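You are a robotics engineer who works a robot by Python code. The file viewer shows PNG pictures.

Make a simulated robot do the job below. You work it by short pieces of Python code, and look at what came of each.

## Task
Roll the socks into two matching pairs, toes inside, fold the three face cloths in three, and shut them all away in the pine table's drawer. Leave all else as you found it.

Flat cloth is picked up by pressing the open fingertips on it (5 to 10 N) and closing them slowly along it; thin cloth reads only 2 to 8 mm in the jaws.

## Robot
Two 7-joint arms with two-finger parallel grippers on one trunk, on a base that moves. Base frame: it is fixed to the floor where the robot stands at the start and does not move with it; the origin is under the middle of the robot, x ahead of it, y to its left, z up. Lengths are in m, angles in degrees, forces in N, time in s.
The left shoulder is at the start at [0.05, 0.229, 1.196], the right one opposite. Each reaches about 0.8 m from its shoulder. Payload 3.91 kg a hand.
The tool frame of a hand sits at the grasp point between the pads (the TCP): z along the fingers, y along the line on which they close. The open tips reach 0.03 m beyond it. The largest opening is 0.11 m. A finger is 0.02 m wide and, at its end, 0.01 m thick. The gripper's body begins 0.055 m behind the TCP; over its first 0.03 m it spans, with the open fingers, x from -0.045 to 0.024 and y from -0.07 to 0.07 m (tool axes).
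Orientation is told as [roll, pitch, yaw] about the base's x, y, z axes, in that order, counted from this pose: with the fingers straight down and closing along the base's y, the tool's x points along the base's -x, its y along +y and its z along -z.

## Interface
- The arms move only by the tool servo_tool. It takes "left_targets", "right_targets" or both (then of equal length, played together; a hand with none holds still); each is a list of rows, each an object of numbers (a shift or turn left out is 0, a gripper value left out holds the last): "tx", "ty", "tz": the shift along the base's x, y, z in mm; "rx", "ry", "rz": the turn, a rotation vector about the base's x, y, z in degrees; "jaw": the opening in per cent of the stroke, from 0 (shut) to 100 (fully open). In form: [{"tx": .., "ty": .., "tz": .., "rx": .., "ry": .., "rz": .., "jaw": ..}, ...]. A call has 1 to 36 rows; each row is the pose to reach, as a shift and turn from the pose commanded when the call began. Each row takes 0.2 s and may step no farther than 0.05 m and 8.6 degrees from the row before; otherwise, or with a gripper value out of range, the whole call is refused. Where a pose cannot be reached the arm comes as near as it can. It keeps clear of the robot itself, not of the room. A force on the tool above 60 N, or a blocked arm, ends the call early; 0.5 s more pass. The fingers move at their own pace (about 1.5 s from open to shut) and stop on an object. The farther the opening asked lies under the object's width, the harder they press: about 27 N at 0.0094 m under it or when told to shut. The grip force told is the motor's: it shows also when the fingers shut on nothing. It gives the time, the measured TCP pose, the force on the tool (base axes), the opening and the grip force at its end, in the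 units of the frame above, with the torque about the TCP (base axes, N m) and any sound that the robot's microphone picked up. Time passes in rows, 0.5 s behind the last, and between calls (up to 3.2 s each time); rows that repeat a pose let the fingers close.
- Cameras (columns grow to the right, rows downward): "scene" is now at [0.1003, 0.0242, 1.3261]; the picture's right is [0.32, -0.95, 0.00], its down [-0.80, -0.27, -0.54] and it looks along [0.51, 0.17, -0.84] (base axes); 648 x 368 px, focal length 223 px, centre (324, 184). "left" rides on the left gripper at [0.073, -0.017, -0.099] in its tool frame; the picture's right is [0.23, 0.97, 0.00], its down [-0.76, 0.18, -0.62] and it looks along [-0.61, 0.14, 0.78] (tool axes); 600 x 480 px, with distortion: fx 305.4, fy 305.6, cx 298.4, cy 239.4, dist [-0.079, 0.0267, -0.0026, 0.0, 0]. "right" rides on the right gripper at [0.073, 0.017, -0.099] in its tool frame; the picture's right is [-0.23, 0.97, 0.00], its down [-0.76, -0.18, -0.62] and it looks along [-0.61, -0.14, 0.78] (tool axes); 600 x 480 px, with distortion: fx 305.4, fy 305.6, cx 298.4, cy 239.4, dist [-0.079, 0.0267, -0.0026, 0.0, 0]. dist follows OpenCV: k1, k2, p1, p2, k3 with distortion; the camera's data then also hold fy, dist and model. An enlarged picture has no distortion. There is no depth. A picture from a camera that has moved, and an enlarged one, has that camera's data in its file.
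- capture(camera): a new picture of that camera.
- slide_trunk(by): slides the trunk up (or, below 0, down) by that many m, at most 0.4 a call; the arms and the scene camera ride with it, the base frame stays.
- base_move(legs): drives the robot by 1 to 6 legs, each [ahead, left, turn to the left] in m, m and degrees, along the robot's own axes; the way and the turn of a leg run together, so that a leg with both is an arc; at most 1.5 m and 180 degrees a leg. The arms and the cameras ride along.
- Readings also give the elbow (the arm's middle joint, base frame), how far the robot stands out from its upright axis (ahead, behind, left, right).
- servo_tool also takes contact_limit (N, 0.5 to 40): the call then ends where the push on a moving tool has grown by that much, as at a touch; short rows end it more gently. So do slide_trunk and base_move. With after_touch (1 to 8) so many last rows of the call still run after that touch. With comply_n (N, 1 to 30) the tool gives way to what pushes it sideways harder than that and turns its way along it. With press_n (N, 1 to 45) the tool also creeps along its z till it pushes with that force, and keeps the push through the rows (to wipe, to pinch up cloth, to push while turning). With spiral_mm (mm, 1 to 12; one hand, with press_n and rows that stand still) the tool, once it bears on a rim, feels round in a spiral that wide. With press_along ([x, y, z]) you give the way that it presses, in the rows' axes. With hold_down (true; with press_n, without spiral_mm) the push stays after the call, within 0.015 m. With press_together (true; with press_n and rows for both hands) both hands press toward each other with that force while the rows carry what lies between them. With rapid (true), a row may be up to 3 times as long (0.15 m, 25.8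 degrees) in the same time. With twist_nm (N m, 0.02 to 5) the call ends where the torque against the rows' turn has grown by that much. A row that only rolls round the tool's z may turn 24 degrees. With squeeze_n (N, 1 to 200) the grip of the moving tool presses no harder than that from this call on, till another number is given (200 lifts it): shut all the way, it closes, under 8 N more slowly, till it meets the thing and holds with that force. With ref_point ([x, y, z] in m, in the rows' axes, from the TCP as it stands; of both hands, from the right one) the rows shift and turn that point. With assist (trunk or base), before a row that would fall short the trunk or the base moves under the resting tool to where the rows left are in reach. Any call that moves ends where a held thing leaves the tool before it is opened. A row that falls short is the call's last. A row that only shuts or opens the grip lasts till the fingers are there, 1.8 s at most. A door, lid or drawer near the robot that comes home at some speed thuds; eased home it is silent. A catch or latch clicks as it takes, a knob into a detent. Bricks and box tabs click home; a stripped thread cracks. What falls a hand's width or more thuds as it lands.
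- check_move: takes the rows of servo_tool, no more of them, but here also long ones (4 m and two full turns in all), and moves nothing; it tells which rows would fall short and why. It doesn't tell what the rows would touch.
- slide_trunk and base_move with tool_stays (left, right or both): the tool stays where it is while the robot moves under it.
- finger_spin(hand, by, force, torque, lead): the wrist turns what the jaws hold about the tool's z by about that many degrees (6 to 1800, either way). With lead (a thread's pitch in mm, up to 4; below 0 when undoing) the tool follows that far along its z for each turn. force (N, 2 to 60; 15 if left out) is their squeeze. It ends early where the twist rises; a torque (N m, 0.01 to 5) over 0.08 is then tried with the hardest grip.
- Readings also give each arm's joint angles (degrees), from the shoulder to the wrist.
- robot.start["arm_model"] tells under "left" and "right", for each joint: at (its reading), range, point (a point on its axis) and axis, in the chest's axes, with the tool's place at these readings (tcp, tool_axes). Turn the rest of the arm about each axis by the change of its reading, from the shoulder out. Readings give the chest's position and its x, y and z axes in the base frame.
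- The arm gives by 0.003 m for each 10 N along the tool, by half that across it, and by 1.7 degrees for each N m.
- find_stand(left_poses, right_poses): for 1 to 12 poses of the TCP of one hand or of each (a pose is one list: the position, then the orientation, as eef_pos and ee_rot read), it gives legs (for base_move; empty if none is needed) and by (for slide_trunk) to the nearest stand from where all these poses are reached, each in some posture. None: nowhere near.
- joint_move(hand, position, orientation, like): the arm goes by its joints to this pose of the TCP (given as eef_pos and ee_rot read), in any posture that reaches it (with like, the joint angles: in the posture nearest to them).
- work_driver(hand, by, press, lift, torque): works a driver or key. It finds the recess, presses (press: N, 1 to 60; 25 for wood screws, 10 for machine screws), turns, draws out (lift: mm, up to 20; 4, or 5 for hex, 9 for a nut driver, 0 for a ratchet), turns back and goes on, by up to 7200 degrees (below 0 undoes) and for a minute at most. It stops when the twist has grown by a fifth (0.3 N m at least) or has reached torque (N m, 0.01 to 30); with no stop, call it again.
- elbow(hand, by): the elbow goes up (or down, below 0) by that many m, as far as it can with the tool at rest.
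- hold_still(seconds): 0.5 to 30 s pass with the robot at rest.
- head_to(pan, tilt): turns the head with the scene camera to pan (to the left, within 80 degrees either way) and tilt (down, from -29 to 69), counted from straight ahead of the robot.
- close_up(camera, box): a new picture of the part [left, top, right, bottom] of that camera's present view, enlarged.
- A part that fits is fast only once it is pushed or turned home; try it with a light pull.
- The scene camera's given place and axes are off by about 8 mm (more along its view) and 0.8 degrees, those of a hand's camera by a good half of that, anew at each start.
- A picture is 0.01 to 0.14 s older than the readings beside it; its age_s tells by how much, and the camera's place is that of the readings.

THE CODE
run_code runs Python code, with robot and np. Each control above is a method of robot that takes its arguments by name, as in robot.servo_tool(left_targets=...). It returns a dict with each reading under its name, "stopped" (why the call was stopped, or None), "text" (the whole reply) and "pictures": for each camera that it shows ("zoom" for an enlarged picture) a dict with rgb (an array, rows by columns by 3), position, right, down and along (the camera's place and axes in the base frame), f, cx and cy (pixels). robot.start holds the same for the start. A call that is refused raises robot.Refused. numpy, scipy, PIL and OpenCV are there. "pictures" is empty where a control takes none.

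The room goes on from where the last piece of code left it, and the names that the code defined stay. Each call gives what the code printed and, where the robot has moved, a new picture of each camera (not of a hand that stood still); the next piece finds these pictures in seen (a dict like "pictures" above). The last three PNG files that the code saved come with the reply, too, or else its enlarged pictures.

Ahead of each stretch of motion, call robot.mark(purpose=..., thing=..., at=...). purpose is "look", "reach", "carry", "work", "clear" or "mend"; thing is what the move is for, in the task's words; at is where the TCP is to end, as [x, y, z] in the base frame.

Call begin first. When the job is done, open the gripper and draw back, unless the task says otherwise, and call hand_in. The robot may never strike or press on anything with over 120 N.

Request:
begin()

```text
The code runs in /workdir/runs/start0.
time_s: 0.0
left_eef_pos: [0.4202, 0.3926, 0.8429]
left_ee_rot: [0.0, 0.1, 0.5]
left_wrist_force: [0.0, 0.0, 0.0]
left_torque: [0.0, 0.0, 0.0]
left_opening: 0.11
left_grasp_force: 0.0
left_joint angles: [15.0, 22.0, 10.1, 96.4, 19.9, -114.7, -7.1]
left_elbow: [0.1428, 0.348, 0.9249]
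right_eef_pos: [0.4075, -0.0695, 0.8893]
right_ee_rot: [0.4, 0.2, 0.3]
right_wrist_force: [0.0, 0.0, 0.0]
right_torque: [0.0, 0.0, 0.0]
right_opening: 0.11
right_grasp_force: 0.1
right_joint angles: [82.5, 26.8, -102.7, 103.6, -100.2, 75.8, -101.7]
right_elbow: [0.3319, -0.352, 1.155]
trunk travel left (down, up): [-0.416, 0.087]
robot x, y, heading: [0.0029, -0.001, -0.1]
stands out: [0.47, 0.3, 0.46, 0.41]
chest position: [-0.0001, -0.0002, 1.196]
chest axes: [[1.0, 0.0, 0.0], [0.0, 1.0, 0.0], [0.0, 0.0, 1.0]]
head pan, tilt: [18.8, 57.5]
at 0 s; pictures: scene, right, left
```

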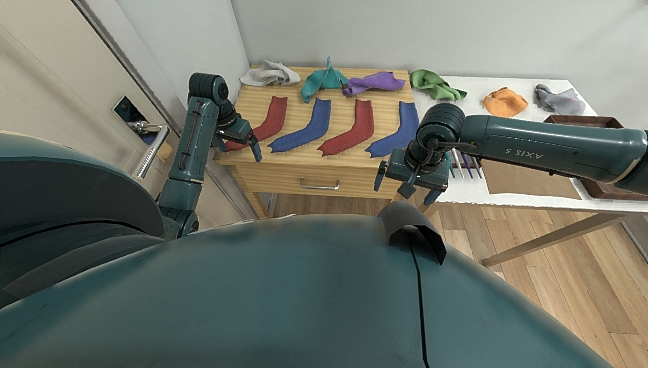

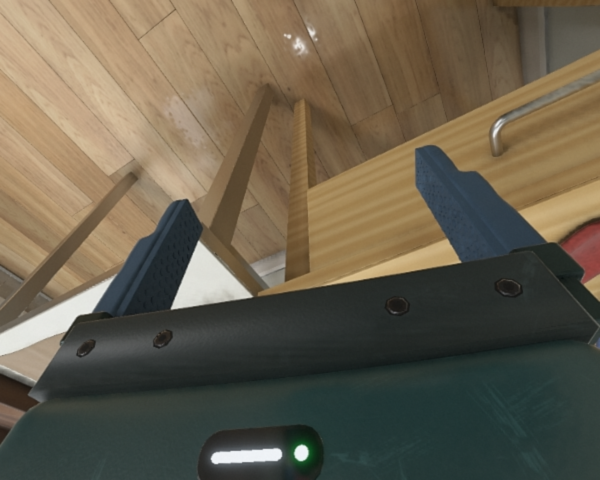

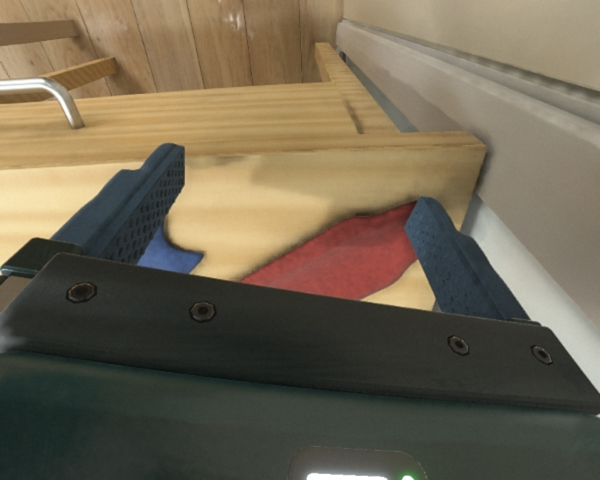

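```python
import cv2, json
from PIL import Image
s=robot.start
print(s.keys())
for k,v in s['pictures'].items():
    print(k,{a:(b if a!='rgb' else b.shape) for a,b in v.items()})
print(s['arm_model'])
def save(pic,name,scale=1):
    im=Image.fromarray(pic['rgb'])
    if scale!=1: im=im.resize((int(im.width*scale),int(im.height*scale)),Image.LANCZOS)
    im.save(name)
Z={}
for n,box in {'a':[210,40,430,210],'b':[400,40,640,220],'c':[230,45,420,115]}.items():
    r=robot.close_up(camera='scene',box=box)
    Z[n]=r['pictures']['zoom']
    print({a:(b if a!='rgb' else b.shape) for a,b in Z[n].items()})
    save(Z[n],f'z{n}.png')
print(r['text'])
```

```text
dict_keys(['stopped', 'text', 'time_s', 'left_eef_pos', 'left_ee_rot', 'left_wrist_force', 'left_torque', 'left_opening', 'left_grasp_force', 'left_joint angles', 'left_elbow', 'right_eef_pos', 'right_ee_rot', 'right_wrist_force', 'right_torque', 'right_opening', 'right_grasp_force', 'right_joint angles', 'right_elbow', 'trunk travel left (down, up)', 'robot x, y, heading', 'stands out', 'chest position', 'chest axes', 'head pan, tilt', 'pictures', 'arm_model'])
scene {'position': array([0.1003, 0.0242, 1.3261]), 'right': array([ 0.323 , -0.9464,  0.    ]), 'down': array([-0.7985, -0.2726, -0.5367]), 'along': array([ 0.508 ,  0.1734, -0.8438]), 'f': 222.7, 'cx': 324.0, 'cy': 184.0, 'age_s': 0.049, 'rgb': (368, 648, 3)}
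right {'position': array([ 0.3351, -0.0538,  0.9884]), 'right': array([0.2208, 0.9753, 0.0051]), 'down': array([ 0.7664, -0.1767,  0.6176]), 'along': array([ 0.6033, -0.1325, -0.7865]), 'f': 305.4, 'cx': 298.4, 'cy': 239.4, 'fy': 305.6, 'dist': array([-0.079 ,  0.0267, -0.0026,  0.    ,  0.    ]), 'model': 'radial', 'age_s': 0.051, 'rgb': (480, 600, 3)}
left {'position': array([0.3468, 0.3738, 0.9418]), 'right': array([-0.237 ,  0.9715,  0.0014]), 'down': array([0.7616, 0.1849, 0.6211]), 'along': array([ 0.6031,  0.1482, -0.7838]), 'f': 305.4, 'cx': 298.4, 'cy': 239.4, 'fy': 305.6, 'dist': array([-0.079 ,  0.0267, -0.0026,  0.    ,  0.    ]), 'model': 'radial', 'age_s': 0.039, 'rgb': (480, 600, 3)}
{'left': {'at': [15.03, 22.02, 10.14, 96.38, 19.94, -114.69, -7.11], 'range': [[-66.0, 170.0], [-23.0, 147.0], [-147.0, 147.0], [2.0, 144.0], [-164.0, 164.0], [-115.0, 115.0], [-172.0, 172.0]], 'point': [[0.05, 0.1646, 0.0], [0.05, 0.229, 0.0], [0.0724, 0.2639, -0.0833], [0.1432, 0.3485, -0.2712], [0.2366, 0.3679, -0.2483], [0.4204, 0.3925, -0.1633], [0.4203, 0.3925, -0.2183]], 'axis': [[0.0, -1.0, 0.0], [0.9658, 0.0, 0.2594], [-0.2404, -0.3749, 0.8953], [0.2657, -0.9126, -0.3108], [-0.9011, -0.1205, -0.4165], [0.1329, -0.9911, -0.0008], [0.0014, -0.0007, 1.0]], 'slides': [False, False, False, False, False, False, False], 'tcp': [0.4201, 0.3926, -0.3533], 'tool_axes': [[-1.0, -0.0093, 0.0013], [-0.0093, 1.0, 0.0007], [-0.0014, 0.0007, -1.0]]}, 'right': {'at': [82.55, 26.84, -102.67, 103.56, -100.18, 75.8, -101.66], 'range': [[-66.0, 170.0], [-23.0, 147.0], [-147.0, 147.0], [2.0, 144.0], [-164.0, 164.0], [-115.0, 115.0], [-172.0, 172.0]], 'point': [[0.05, -0.1646, 0.0], [0.05, -0.229, 0.0], [0.1323, -0.271, -0.0108], [0.3324, -0.3516, -0.0414], [0.3697, -0.2649, -0.0679], [0.4084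, -0.0706, -0.1169], [0.4082, -0.0703, -0.1719]], 'axis': [[0.0, -1.0, 0.0], [-0.1297, 0.0, -0.9916], [0.8847, -0.4515, -0.1157], [0.2248, 0.1957, 0.9546], [0.1896, 0.9521, -0.2399], [-0.9805, 0.1966, 0.0053], [-0.0041, 0.0066, -1.0]], 'slides': [False, False, False, False, False, False, False], 'tcp': [0.4076, -0.0694, -0.3069], 'tool_axes': [[-1.0, -0.0057, 0.0041], [-0.0057, 1.0, 0.0066], [-0.0041, 0.0066, -1.0]]}}
{'position': array([0.1003, 0.0242, 1.3261]), 'right': array([ 0.323 , -0.9464,  0.    ]), 'down': array([-0.7985, -0.2726, -0.5367]), 'along': array([ 0.508 ,  0.1734, -0.8438]), 'f': 482.2, 'cx': 332.7, 'cy': 311.7, 'age_s': 0.049, 'rgb': (368, 648, 3)}
{'position': array([0.1003, 0.0242, 1.3261]), 'right': array([ 0.323 , -0.9464,  0.    ]), 'down': array([-0.7985, -0.2726, -0.5367]), 'along': array([ 0.508 ,  0.1734, -0.8438]), 'f': 455.4, 'cx': -14.4, 'cy': 294.4, 'age_s': 0.049, 'rgb': (368, 648, 3)}
{'position': array([0.1003, 0.0242, 1.3261]), 'right': array([ 0.323 , -0.9464,  0.    ]), 'down': array([-0.7985, -0.2726, -0.5367]), 'along': array([ 0.508 ,  0.1734, -0.8438]), 'f': 759.6, 'cx': 320.6, 'cy': 538.7, 'age_s': 0.049, 'rgb': (368, 648, 3)}
3.41 times; it has an f, cx and cy of its own
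at 0 s; pictures: za.png, zb.png, zc.png
```

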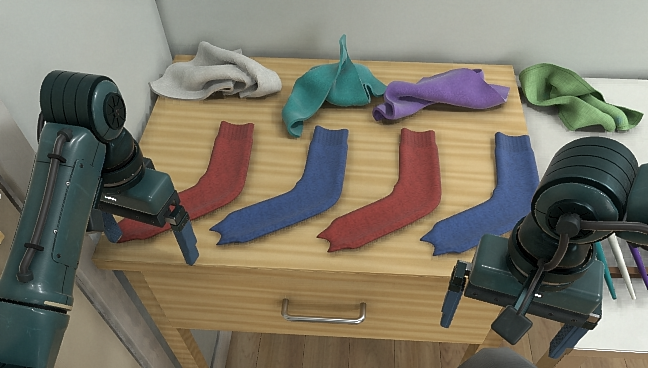

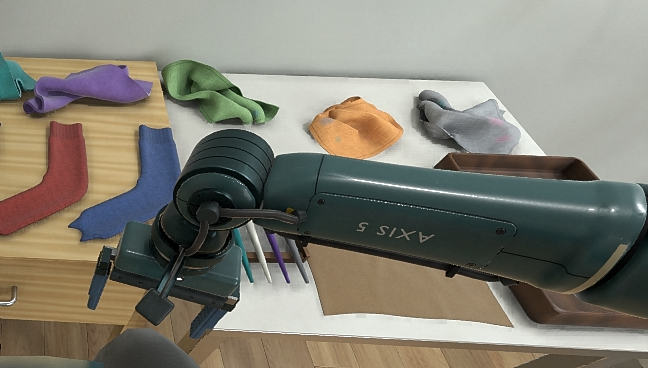

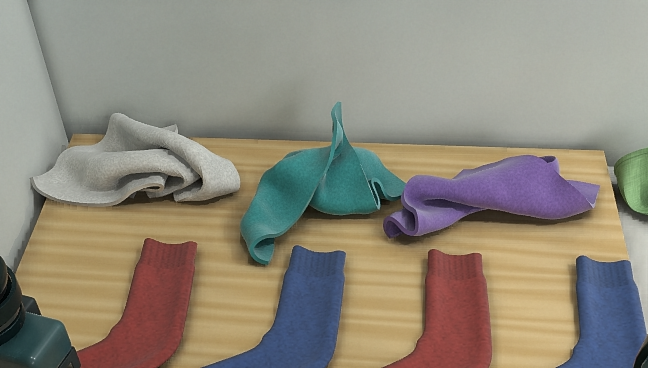

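```python
def zoom(cam,box,name,scale=1.5):
    r=robot.close_up(camera=cam,box=box)
    p=r['pictures']['zoom']; save(p,name,scale); return p
Z['d']=zoom('scene',[400,55,508,116],'zd.png')
Z['e']=zoom('scene',[480,70,590,130],'ze.png')
Z['f']=zoom('scene',[232,50,352,118],'zf.png')
```

```text
at 0 s; pictures: zd.png, ze.png, zf.png
```

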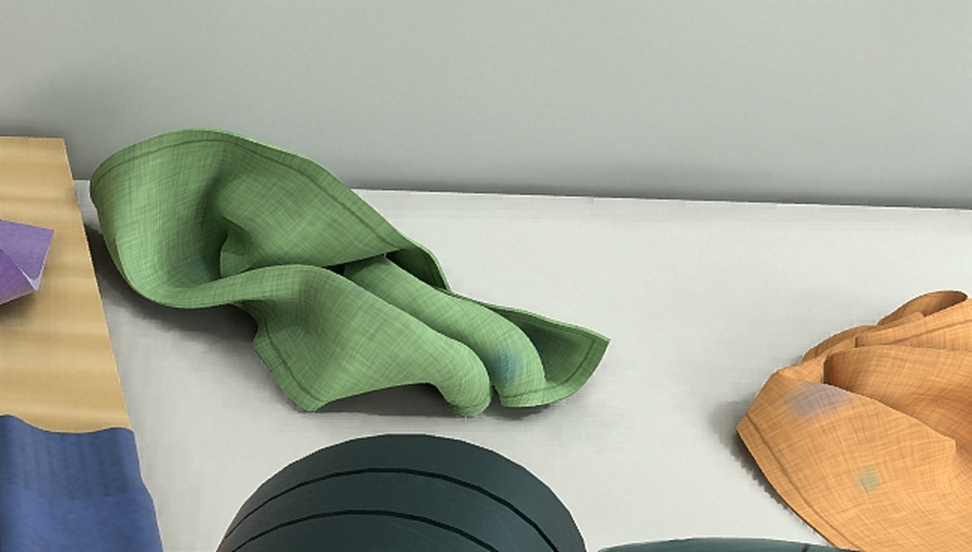

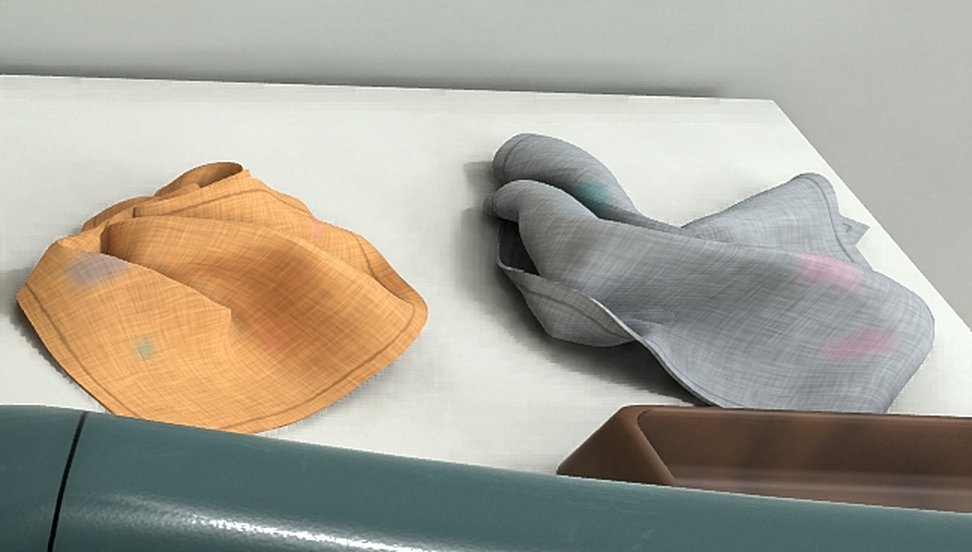

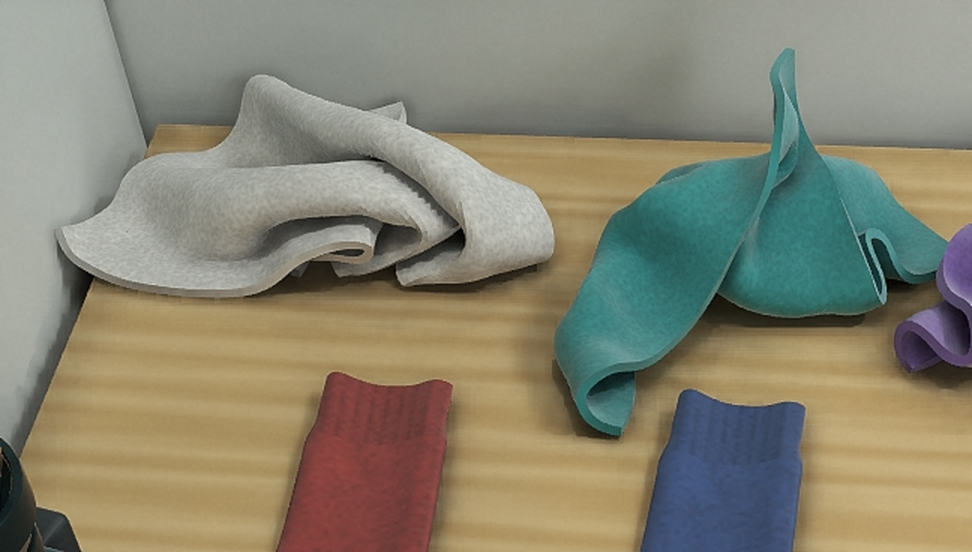

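```python
def ray(p,u,v):
    if 'dist' in p and p.get('dist') is not None and np.any(p['dist']):
        K=np.array([[p['f'],0,p['cx']],[0,p.get('fy',p['f']),p['cy']],[0,0,1]])
        x,y=cv2.undistortPointsIter(np.array([[[u,v]]],float),K,np.array(p['dist'],float),None,None,(3,50,1e-9))[0,0]
    else:
        x=(u-p['cx'])/p['f']; y=(v-p['cy'])/p.get('fy',p['f'])
    d=np.array(p['along'])+x*np.array(p['right'])+y*np.array(p['down'])
    return np.array(p['position']),d/np.linalg.norm(d)
def onz(p,u,v,z):
    o,d=ray(p,u,v); return o+d*(z-o[2])/d[2]
def onx(p,u,v,x):
    o,d=ray(p,u,v); return o+d*(x-o[0])/d[0]
def proj(p,P):
    P=np.atleast_2d(np.array(P,float))-np.array(p['position'])
    c=np.stack([P@np.array(p['right']),P@np.array(p['down']),P@np.array(p['along'])],1)
    x=c[:,0]/c[:,2]; y=c[:,1]/c[:,2]
    if p.get('dist') is not None and np.any(p['dist']):
        k1,k2,p1,p2,k3=p['dist']; r2=x*x+y*y; rad=1+k1*r2+k2*r2**2+k3*r2**3
        x,y=x*rad+2*p1*x*y+p2*(r2+2*x*x), y*rad+p1*(r2+2*y*y)+2*p2*x*y
    return np.stack([p['cx']+p['f']*x,p['cy']+p.get('fy',p['f'])*y],1)
def tri(*obs):
    A=np.zeros((3,3));b=np.zeros(3);rs=[]
    for p,u,v in obs:
        o,d=ray(p,u,v);M=np.eye(3)-np.outer(d,d);A+=M;b+=M@o;rs.append((M,o))
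    X=np.linalg.solve(A,b)
    return X,[float(np.linalg.norm(M@(X-o))) for M,o in rs]
np.set_printoptions(precision=4,suppress=True)
P0=robot.start['pictures']
Z['g']=zoom('scene',[205,130,345,210],'zg.png',2)
save(P0['left'],'l0.png',2); save(P0['right'],'r0.png',2)
```

```text
at 0 s; pictures: zg.png, l0.png, r0.png
```

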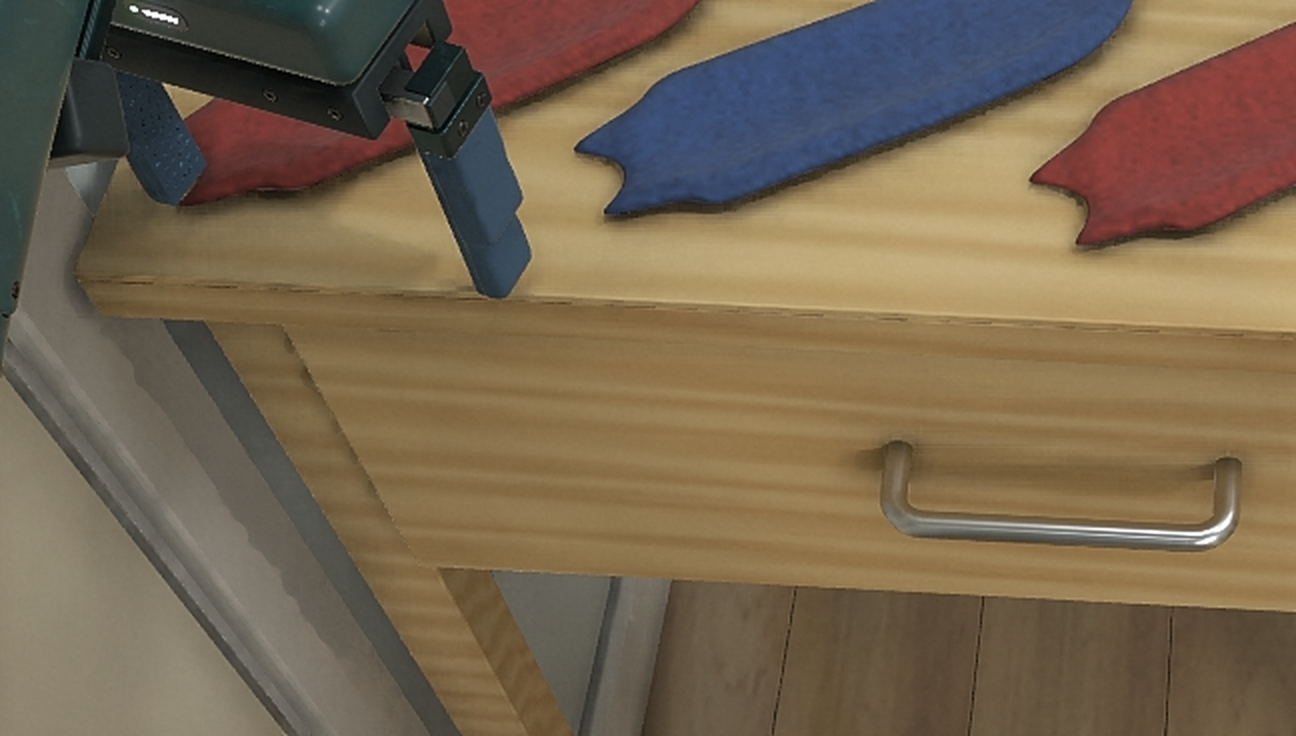

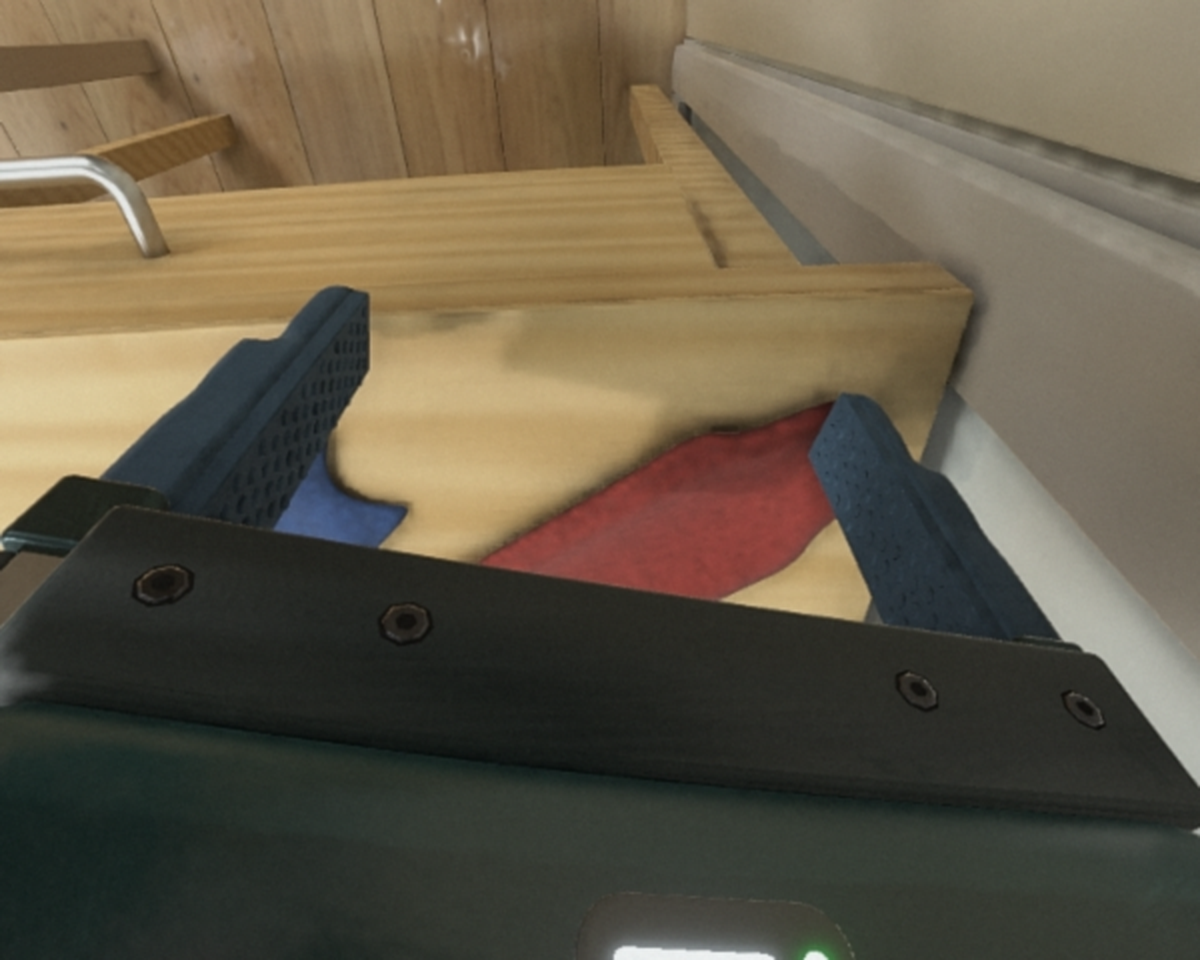

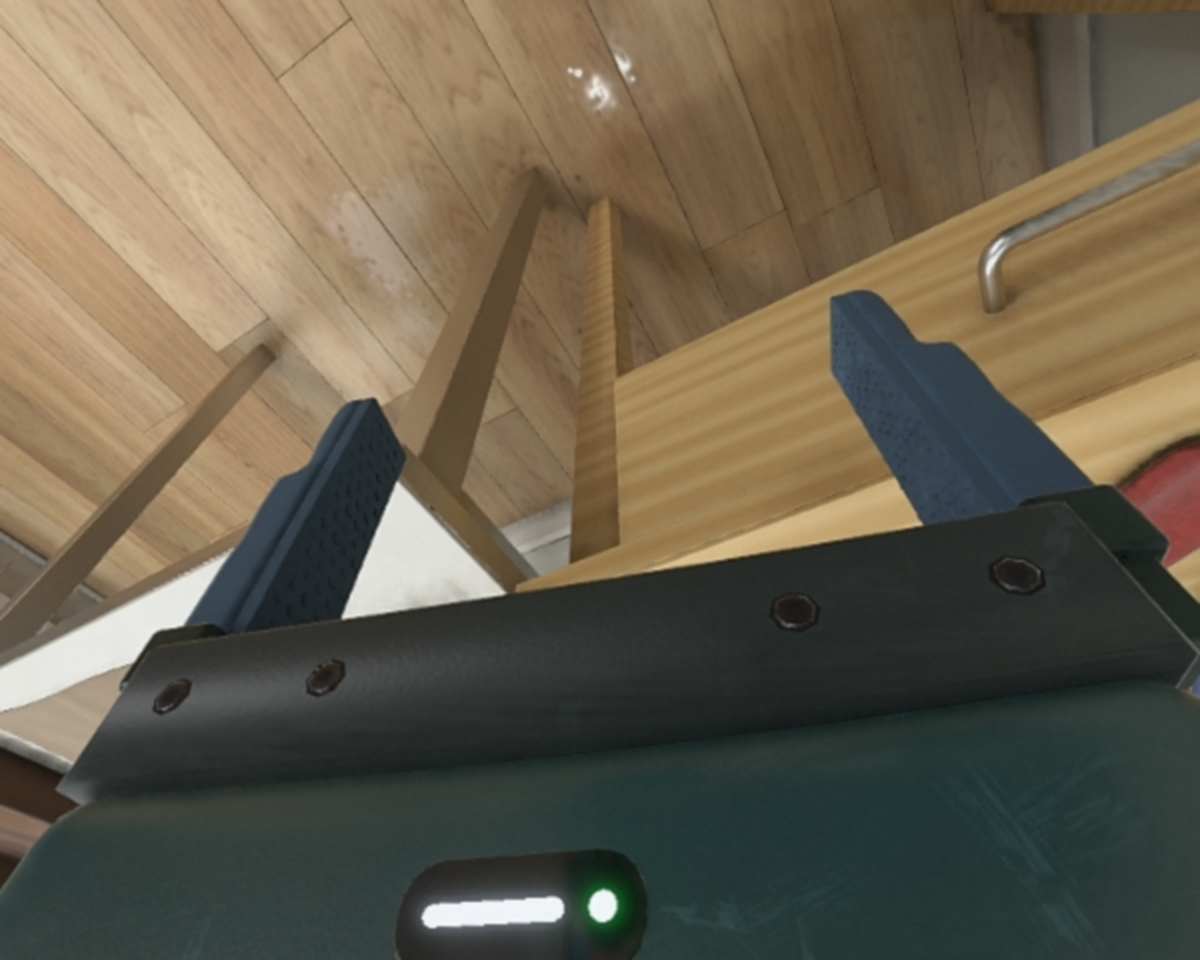

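```python
g=Z['g'];L=P0['left'];R=P0['right']
print('corner',tri((g,39,138),(L,486,145)))
print('corner low',tri((g,49,158),(L,468,131)))
print('toe',tri((g,287.5,75),(L,204,254)))
print('handle L',tri((g,448.5,223.5),(L,77.5,126)))
print('handle R',tri((g,614,232.5),(R,497.5,152.5)))
print('drawer bottom left',tri((g,220,284),(L,323,82)))
print('floor leg L',onz(L,322,43,0),'floor leg R',onz(R,300,100,0))
```

```text
corner (array([0.3699, 0.4469, 0.8366]), [0.0022684186102375848, 0.002268418610237387])
corner low (array([0.3727, 0.4549, 0.8094]), [0.0023598398520576487, 0.0023598398520577285])
toe (array([0.4893, 0.3461, 0.797 ]), [0.004023776164326964, 0.004023776164326949])
handle L (array([0.4608, 0.2256, 0.7132]), [0.004450048650964705, 0.004450048650964589])
handle R (array([0.4865, 0.1084, 0.7212]), [0.004533696451665503, 0.004533696451665482])
drawer bottom left (array([0.4043, 0.4094, 0.6206]), [0.004509360762397515, 0.004509360762397359])
floor leg L [0.412  0.4555 0.    ] floor leg R [ 0.5663 -0.096   0.    ]
at 0 s; pictures: none, as the robot has not moved
```

```python
def ortho(pics,z,xr,yr,res=0.001,name=None,grid=0.05,frame=None):
    # image: up = +x, left = +y
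    if isinstance(pics,dict): pics=[pics]
    xs=np.arange(xr[1],xr[0],-res); ys=np.arange(yr[1],yr[0],-res)
    X,Y=np.meshgrid(xs,ys,indexing='ij')
    P=np.stack([X.ravel(),Y.ravel(),np.full(X.size,z)],1)
    if frame is not None: P=frame(P)
    out=np.zeros(X.shape+(3,),np.uint8)
    for p in pics:
        uv=proj(p,P).astype(np.float32).reshape(X.shape+(2,))
        dep=((P-np.array(p['position']))@np.array(p['along'])).reshape(X.shape)
        im=cv2.remap(p['rgb'],uv[...,0],uv[...,1],cv2.INTER_CUBIC)
        h,w=p['rgb'].shape[:2]
        m=(uv[...,0]>=1)&(uv[...,0]<w-2)&(uv[...,1]>=1)&(uv[...,1]<h-2)&(dep>0.01)
        out[m]=im[m]
    raw=out.copy()
    if grid:
        ov=out.copy()
        for x in np.arange(np.ceil(xr[0]/grid)*grid,xr[1],grid):
            r=int(round((xr[1]-x)/res)); cv2.line(ov,(0,r),(out.shape[1],r),(255,255,0),1)
        for y in np.arange(np.ceil(yr[0]/grid)*grid,yr[1],grid):
            c=int(round((yr[1]-y)/res)); cv2.line(ov,(c,0),(c,out.shape[0]),(255,255,0),1)
        out=cv2.addWeighted(out,0.7,ov,0.3,0)
        for x in np.arange(np.ceil(xr[0]/grid)*grid,xr[1],grid):
            r=int(round((xr[1]-x)/res)); cv2.putText(out,f'{x:.2f}',(2,r-2),0,0.4,(0,0,0),1,cv2.LINE_AA)
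        for y in np.arange(np.ceil(yr[0]/grid)*grid,yr[1],grid):
            c=int(round((yr[1]-y)/res)); cv2.putText(out,f'{y:.2f}',(c+2,12),0,0.4,(0,0,0),1,cv2.LINE_AA)
    if name: Image.fromarray(out).save(name)
    return raw
ortho([P0['scene'],Z['a'],Z['c'],Z['g']],0.79,(0.25,1.1),(-0.35,0.75),0.001,'o.png');
# side wall / floor view
Z['h']=zoom('scene',[100,0,330,240],'zh.png',2)
```

```text
at 0 s; pictures: o.png, zh.png
```

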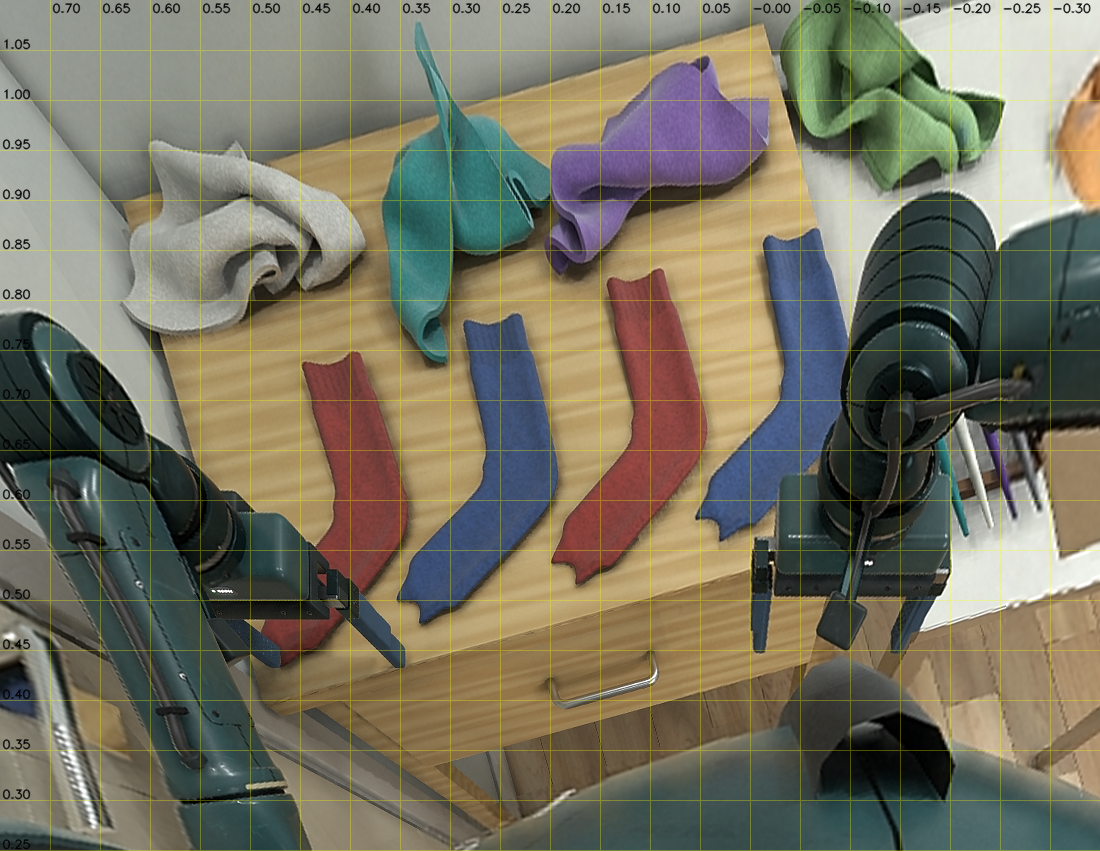

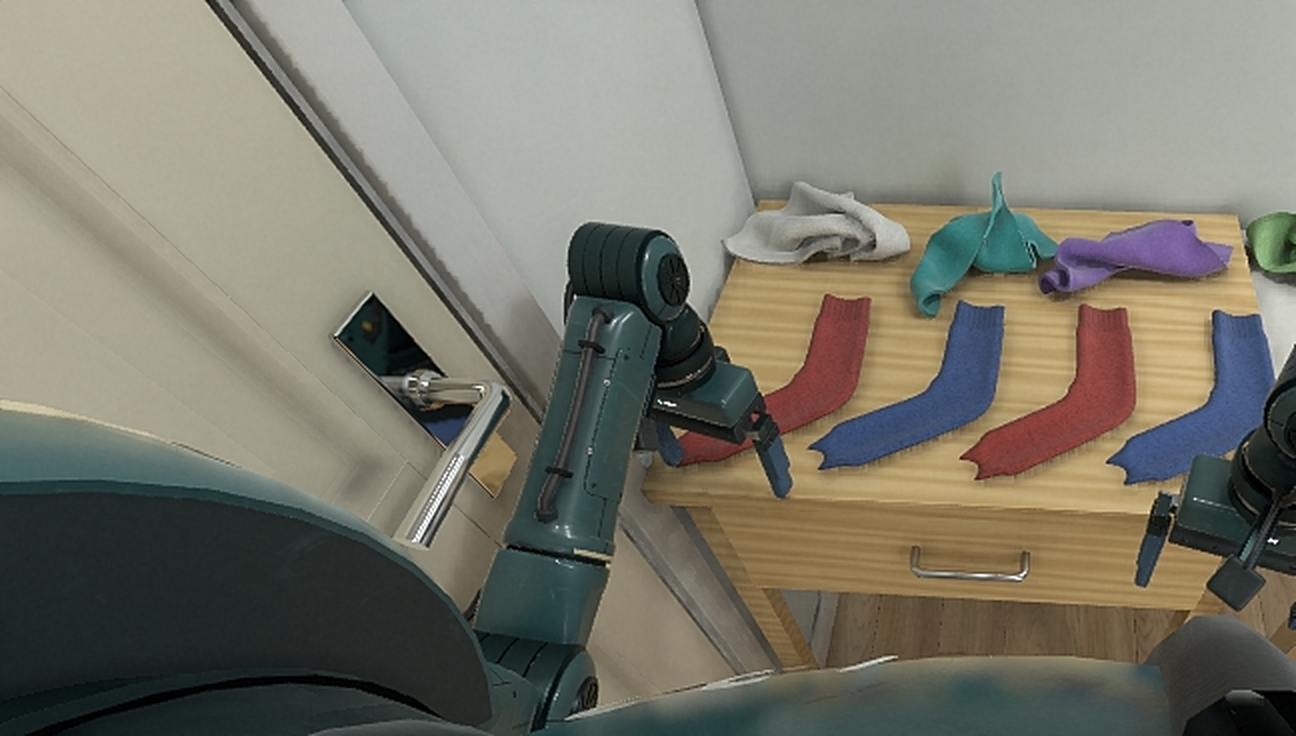

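```python
import time, os
print(os.cpu_count())
Z['i']=zoom('scene',[295,92,403,160],'zi.png',2)
Z['j']=zoom('scene',[300,52,412,108],'zj.png',2)
Z['k']=zoom('left',[130,180,430,330],'zk.png',2)
```

```text
2
at 0 s; pictures: zi.png, zj.png, zk.png
```

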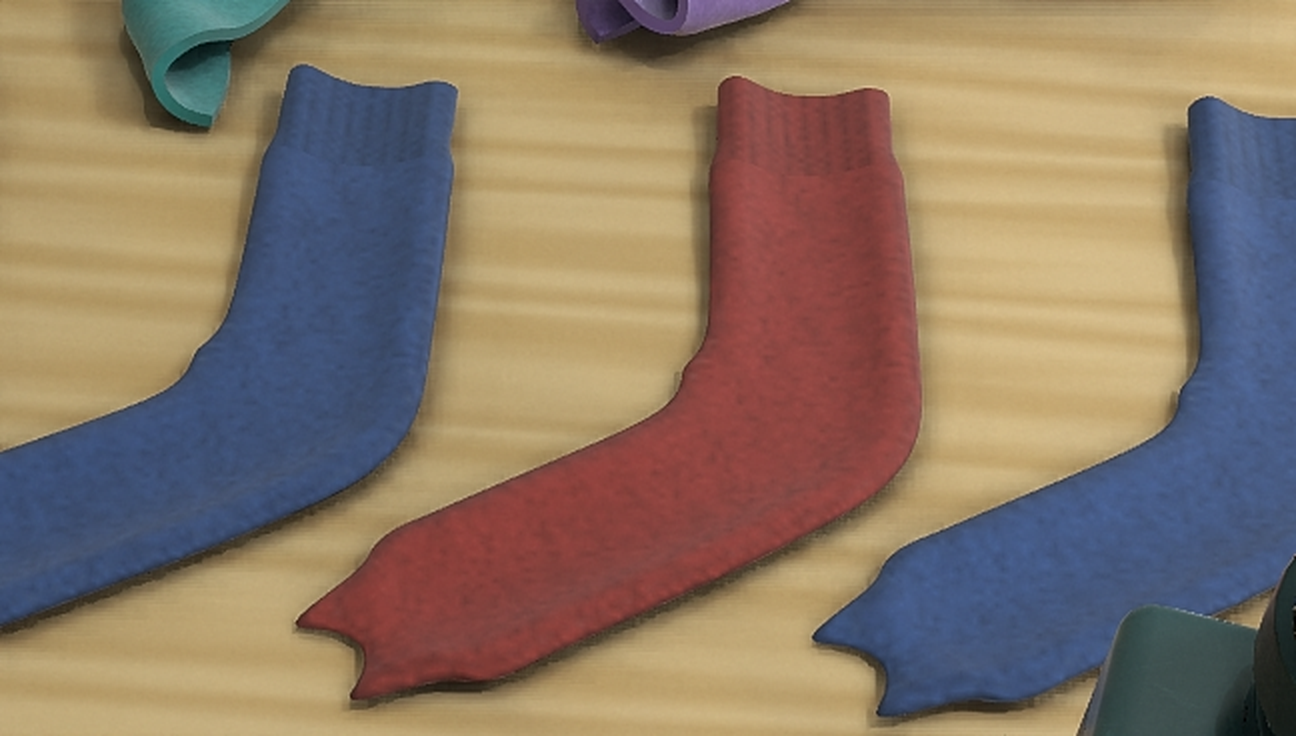

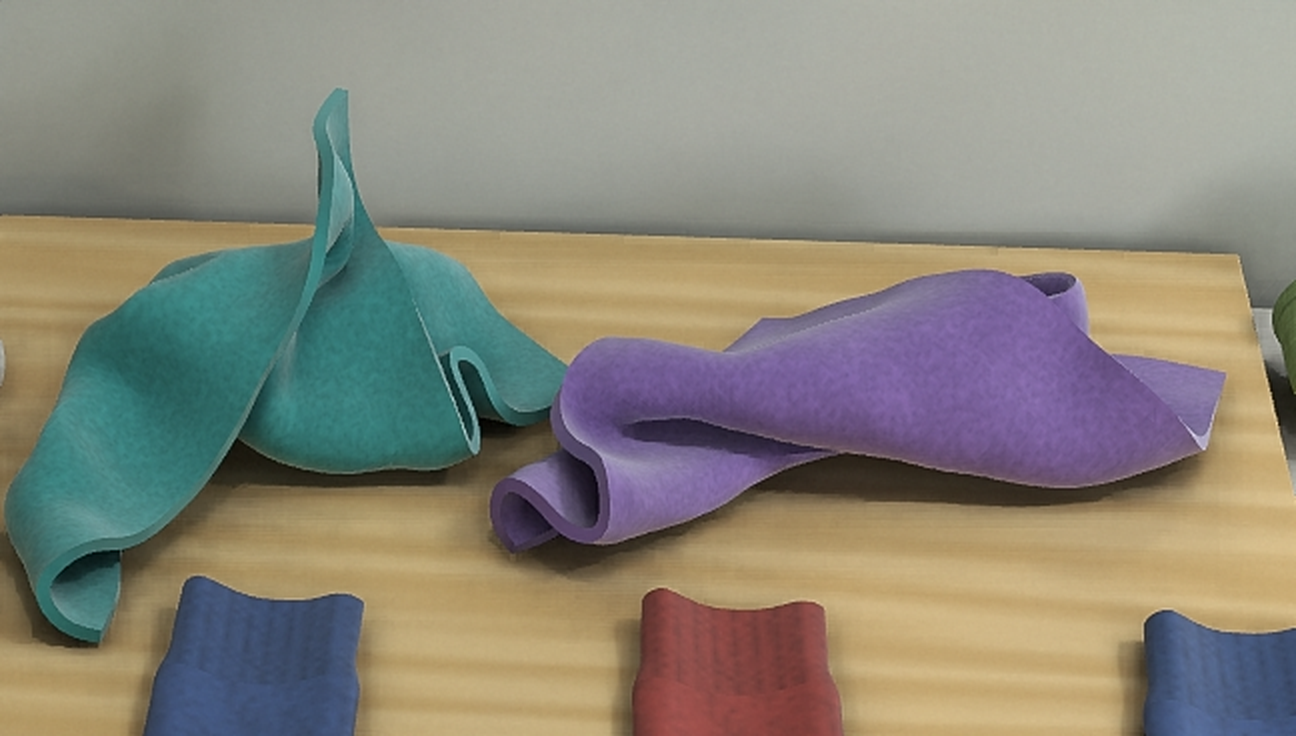

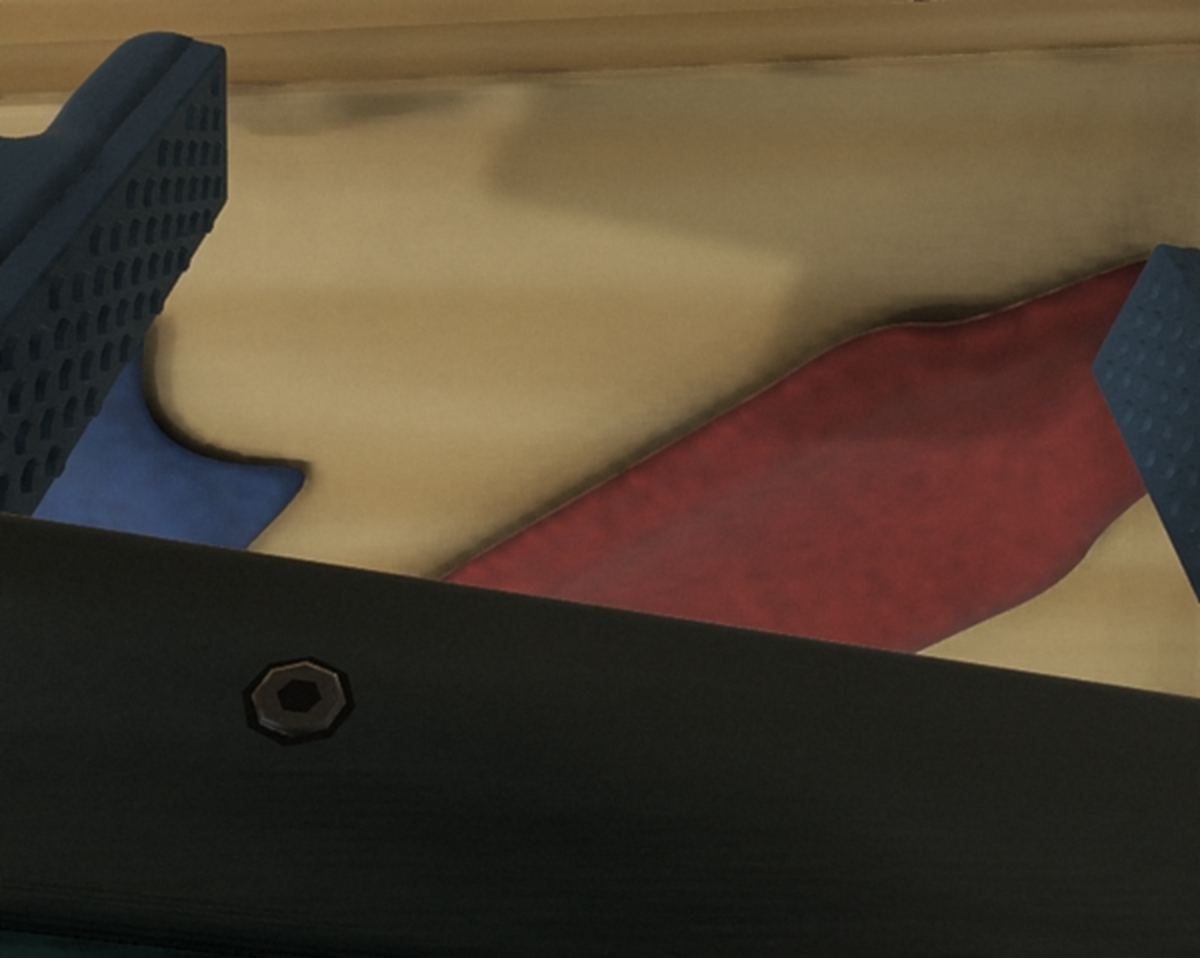

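```python
from scipy.spatial.transform import Rotation as Rot
from scipy.optimize import least_squares
S0=P0['scene']
# table direction from front edge, at z=.79
a=onz(g,39,138,.79); b=onz(g,647,168,.79); c=Z['c']
bl=onz(c,73,134,.79); br=onz(c,605,150,.79)
print(a,b,bl,br,np.degrees(np.arctan2((b-a)[0],-(b-a)[1])),np.degrees(np.arctan2((br-bl)[0],-(br-bl)[1])),np.degrees(np.arctan2((bl-a)[1],(bl-a)[0])))
a2=onz(L,486,145,.79); b2=onz(L,0,170,.79); print(a2,b2,np.degrees(np.arctan2((b2-a2)[0],-(b2-a2)[1])))
TH=np.radians(15.3)
RT=Rot.from_euler('z',TH).as_matrix()
def T(p): return np.asarray(p,float)@RT      # base -> table axes
def B(p): return np.asarray(p,float)@RT.T    # table axes -> base
print('FL',T(a),T(a2),'BL',T(bl),'BR',T(br))
for n,p,u,v in [('pineL leg a',L,315,43),('pineL leg b',L,329,43),('pineR leg (L cam)',L,116,58),('pineR leg (L cam)',L,118,72),('pineR leg',R,295,103),('pineR leg',R,305,99),('white leg',R,267,84),('white leg',R,275,90),('white leg L cam',L,73,20),('white leg L cam',L,79,36),('white leg2',R,131,172),('architrave',L,338,24),('door bottom',L,344,18),('door bottom',L,343,0)]:
    print(n,T(onz(p,u,v,0)))
def onv(p,u,v,vv):
    o,d=ray(p,u,v); o=T(o); d=T(d); return o+d*(vv-o[1])/d[1]
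def onu(p,u,v,uu):
    o,d=ray(p,u,v); o=T(o); d=T(d); return o+d*(uu-o[0])/d[0]
h=Z['h']
for vv in (0.38,0.40): print('handle rose',onv(h,205,192,vv),'lever',onv(h,248,196,vv-.055),onv(h,206,271,vv-.055))
print('white front edge',T(onz(S0,437,201,.74)),T(onz(S0,640,213,.74)))
```

```text
[0.3957 0.4841 0.79  ] [0.5025 0.0942 0.79  ] [0.8961 0.6269 0.79  ] [ 1.0776 -0.0148  0.79  ] 15.311206144082485 15.787142411178312 15.9263170360935
[0.3795 0.4831 0.79  ] [0.4555 0.2275 0.79  ] 16.555141881016958
FL [0.5094 0.3625 0.79  ] [0.4935 0.3658 0.79  ] BL [1.0298 0.3682 0.79  ] BR [ 1.0355 -0.2987  0.79  ]
pineL leg a [0.5171 0.3121 0.    ]
pineL leg b [0.518  0.3492 0.    ]
pineR leg (L cam) [ 0.5298 -0.2351  0.    ]
pineR leg (L cam) [ 0.5644 -0.2426 -0.    ]
pineR leg [ 0.5214 -0.2597  0.    ]
pineR leg [ 0.5255 -0.2272  0.    ]
white leg [ 0.434  -0.3072  0.    ]
white leg [ 0.4599 -0.2948  0.    ]
white leg L cam [ 0.4395 -0.3151  0.    ]
white leg L cam [ 0.4743 -0.3157  0.    ]
white leg2 [ 0.4441 -0.8844  0.    ]
architrave [0.4756 0.3713 0.    ]
door bottom [0.4629 0.3861 0.    ]
door bottom [0.4251 0.3815 0.    ]
handle rose [0.4095 0.38   1.0215] lever [0.4084 0.325  1.019 ] [0.2965 0.325  1.0138]
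handle rose [0.4255 0.4    1.0056] lever [0.427  0.345  1.0002] [0.3082 0.345  0.9947]
white front edge [ 0.4362 -0.3192  0.74  ] [ 0.4327 -0.8947  0.74  ]
at 0 s; pictures: none, as the robot has not moved
```

```python
TH=np.radians(15.7); RT=Rot.from_euler('z',TH).as_matrix()
AM=robot.start['arm_model']
def rodr(ax,a):
    x,y,z=ax; K=np.array([[0,-z,y],[z,0,-x],[-y,x,0]]); return np.eye(3)+np.sin(a)*K+(1-np.cos(a))*K@K
AX={h:[np.array(a)/np.linalg.norm(a) for a in AM[h]['axis']] for h in ('left','right')}
PT={h:np.array(AM[h]['point']) for h in ('left','right')}
RNG={h:np.array(AM[h]['range']) for h in ('left','right')}
def fk(h,q,jac=False):
    m=AM[h]; Rm=np.eye(3); t=np.zeros(3); pts=[];axs=[]
    for i in range(7):
        p=PT[h][i]; pts.append(Rm@p+t); axs.append(Rm@AX[h][i])
        Ri=rodr(AX[h][i],np.radians(q[i]-m['at'][i]))
        t=Rm@(p-Ri@p)+t; Rm=Rm@Ri
    tcp=Rm@np.array(m['tcp'])+t; Rt=Rm@np.array(m['tool_axes']).T
    if jac: return tcp,Rt,np.array(pts),np.array(axs)
    return tcp,Rt,np.array(pts)
R0=np.diag([-1.,1,-1])
def rpy2R(rpy): return Rot.from_euler('xyz',rpy,degrees=True).as_matrix()@R0
def R2rpy(Rm): return Rot.from_matrix(Rm@R0.T).as_euler('xyz',degrees=True)
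for hh in ('left','right'):
    print(rpy2R(robot.start[hh+'_ee_rot']).T, AM[hh]['tool_axes'])
    tcp,Rt,pts,axs=fk(hh,np.zeros(7),True); print('zero',tcp,Rt.T,pts,axs)
def toolR(z,y=None,x=None):
    z=np.array(z,float); z/=np.linalg.norm(z)
    if y is not None:
        y=np.array(y,float); y-=z*(y@z); y/=np.linalg.norm(y); x=np.cross(y,z)
    else:
        x=np.array(x,float); x-=z*(x@z); x/=np.linalg.norm(x); y=np.cross(z,x)
    return np.stack([x,y,z],1)
r=robot.check_move(right_targets=[{'tx':0,'rz':90},{'rz':170}]); print(r)
r=robot.find_stand(right_poses=[[0.85,-0.04,0.82,0,-30,15]]); print(r)
```

```text
[[-1.     -0.0087  0.0017]
 [-0.0087  1.      0.    ]
 [-0.0017 -0.     -1.    ]] [[-1.0, -0.0093, 0.0013], [-0.0093, 1.0, 0.0007], [-0.0014, 0.0007, -1.0]]
zero [ 0.05    0.229  -0.8001] [[-1.     -0.     -0.0001]
 [-0.      1.      0.    ]
 [ 0.      0.0001 -1.    ]] [[ 0.05    0.1646  0.    ]
 [ 0.05    0.229   0.    ]
 [ 0.05    0.229  -0.0931]
 [ 0.07    0.229  -0.31  ]
 [ 0.05    0.229  -0.4061]
 [ 0.05    0.229  -0.6101]
 [ 0.05    0.229  -0.6651]] [[ 0.     -1.      0.    ]
 [ 1.      0.      0.0001]
 [-0.      0.      1.    ]
 [-0.0001 -1.      0.    ]
 [ 0.      0.      1.    ]
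 [-0.0001 -1.      0.    ]
 [-0.     -0.0001  1.    ]]
[[-1.     -0.0052  0.0035]
 [-0.0052  1.      0.007 ]
 [-0.0035  0.007  -1.    ]] [[-1.0, -0.0057, 0.0041], [-0.0057, 1.0, 0.0066], [-0.0041, 0.0066, -1.0]]
zero [ 0.0499 -0.2289 -0.8001] [[-1.     -0.0002  0.0002]
 [-0.0003  1.      0.0001]
 [-0.0002  0.0001 -1.    ]] [[ 0.05   -0.1646  0.    ]
 [ 0.05   -0.229   0.    ]
 [ 0.05   -0.229  -0.093 ]
 [ 0.0699 -0.229  -0.31  ]
 [ 0.0499 -0.229  -0.406 ]
 [ 0.0499 -0.229  -0.6101]
 [ 0.05   -0.229  -0.6651]] [[ 0.     -1.      0.    ]
 [-1.      0.      0.    ]
 [-0.     -0.     -1.    ]
 [ 0.     -1.     -0.0001]
 [-0.0001  0.0001 -1.    ]
 [ 0.0001 -1.     -0.0001]
 [-0.0002  0.0001 -1.    ]]
{'stopped': None, 'text': 'right hand would fall short: row 1, 2 (row 1: joint 7 at its end (1 is at the shoulder); short by 0.001 m and 17.0 degrees; another posture of the arm reaches the last pose; with assist the robot looks for a place from which the rows are in reach)', 'right hand would fall short': 'row 1, 2 (row 1: joint 7 at its end (1 is at the shoulder); short by 0.001 m and 17.0 degrees; another posture of the arm reaches the last pose; with assist the robot looks for a place from which the rows are in reach)', 'pictures': {}}
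{'stopped': None, 'text': 'legs: [[0.225, 0.075, 0.0], [0.0, 0.0, 15.0]]\nby: 0.0', 'legs': [[0.225, 0.075, 0.0], [0.0, 0.0, 15.0]], 'by': 0.0, 'pictures': {}}
at 0 s; pictures: scene
```

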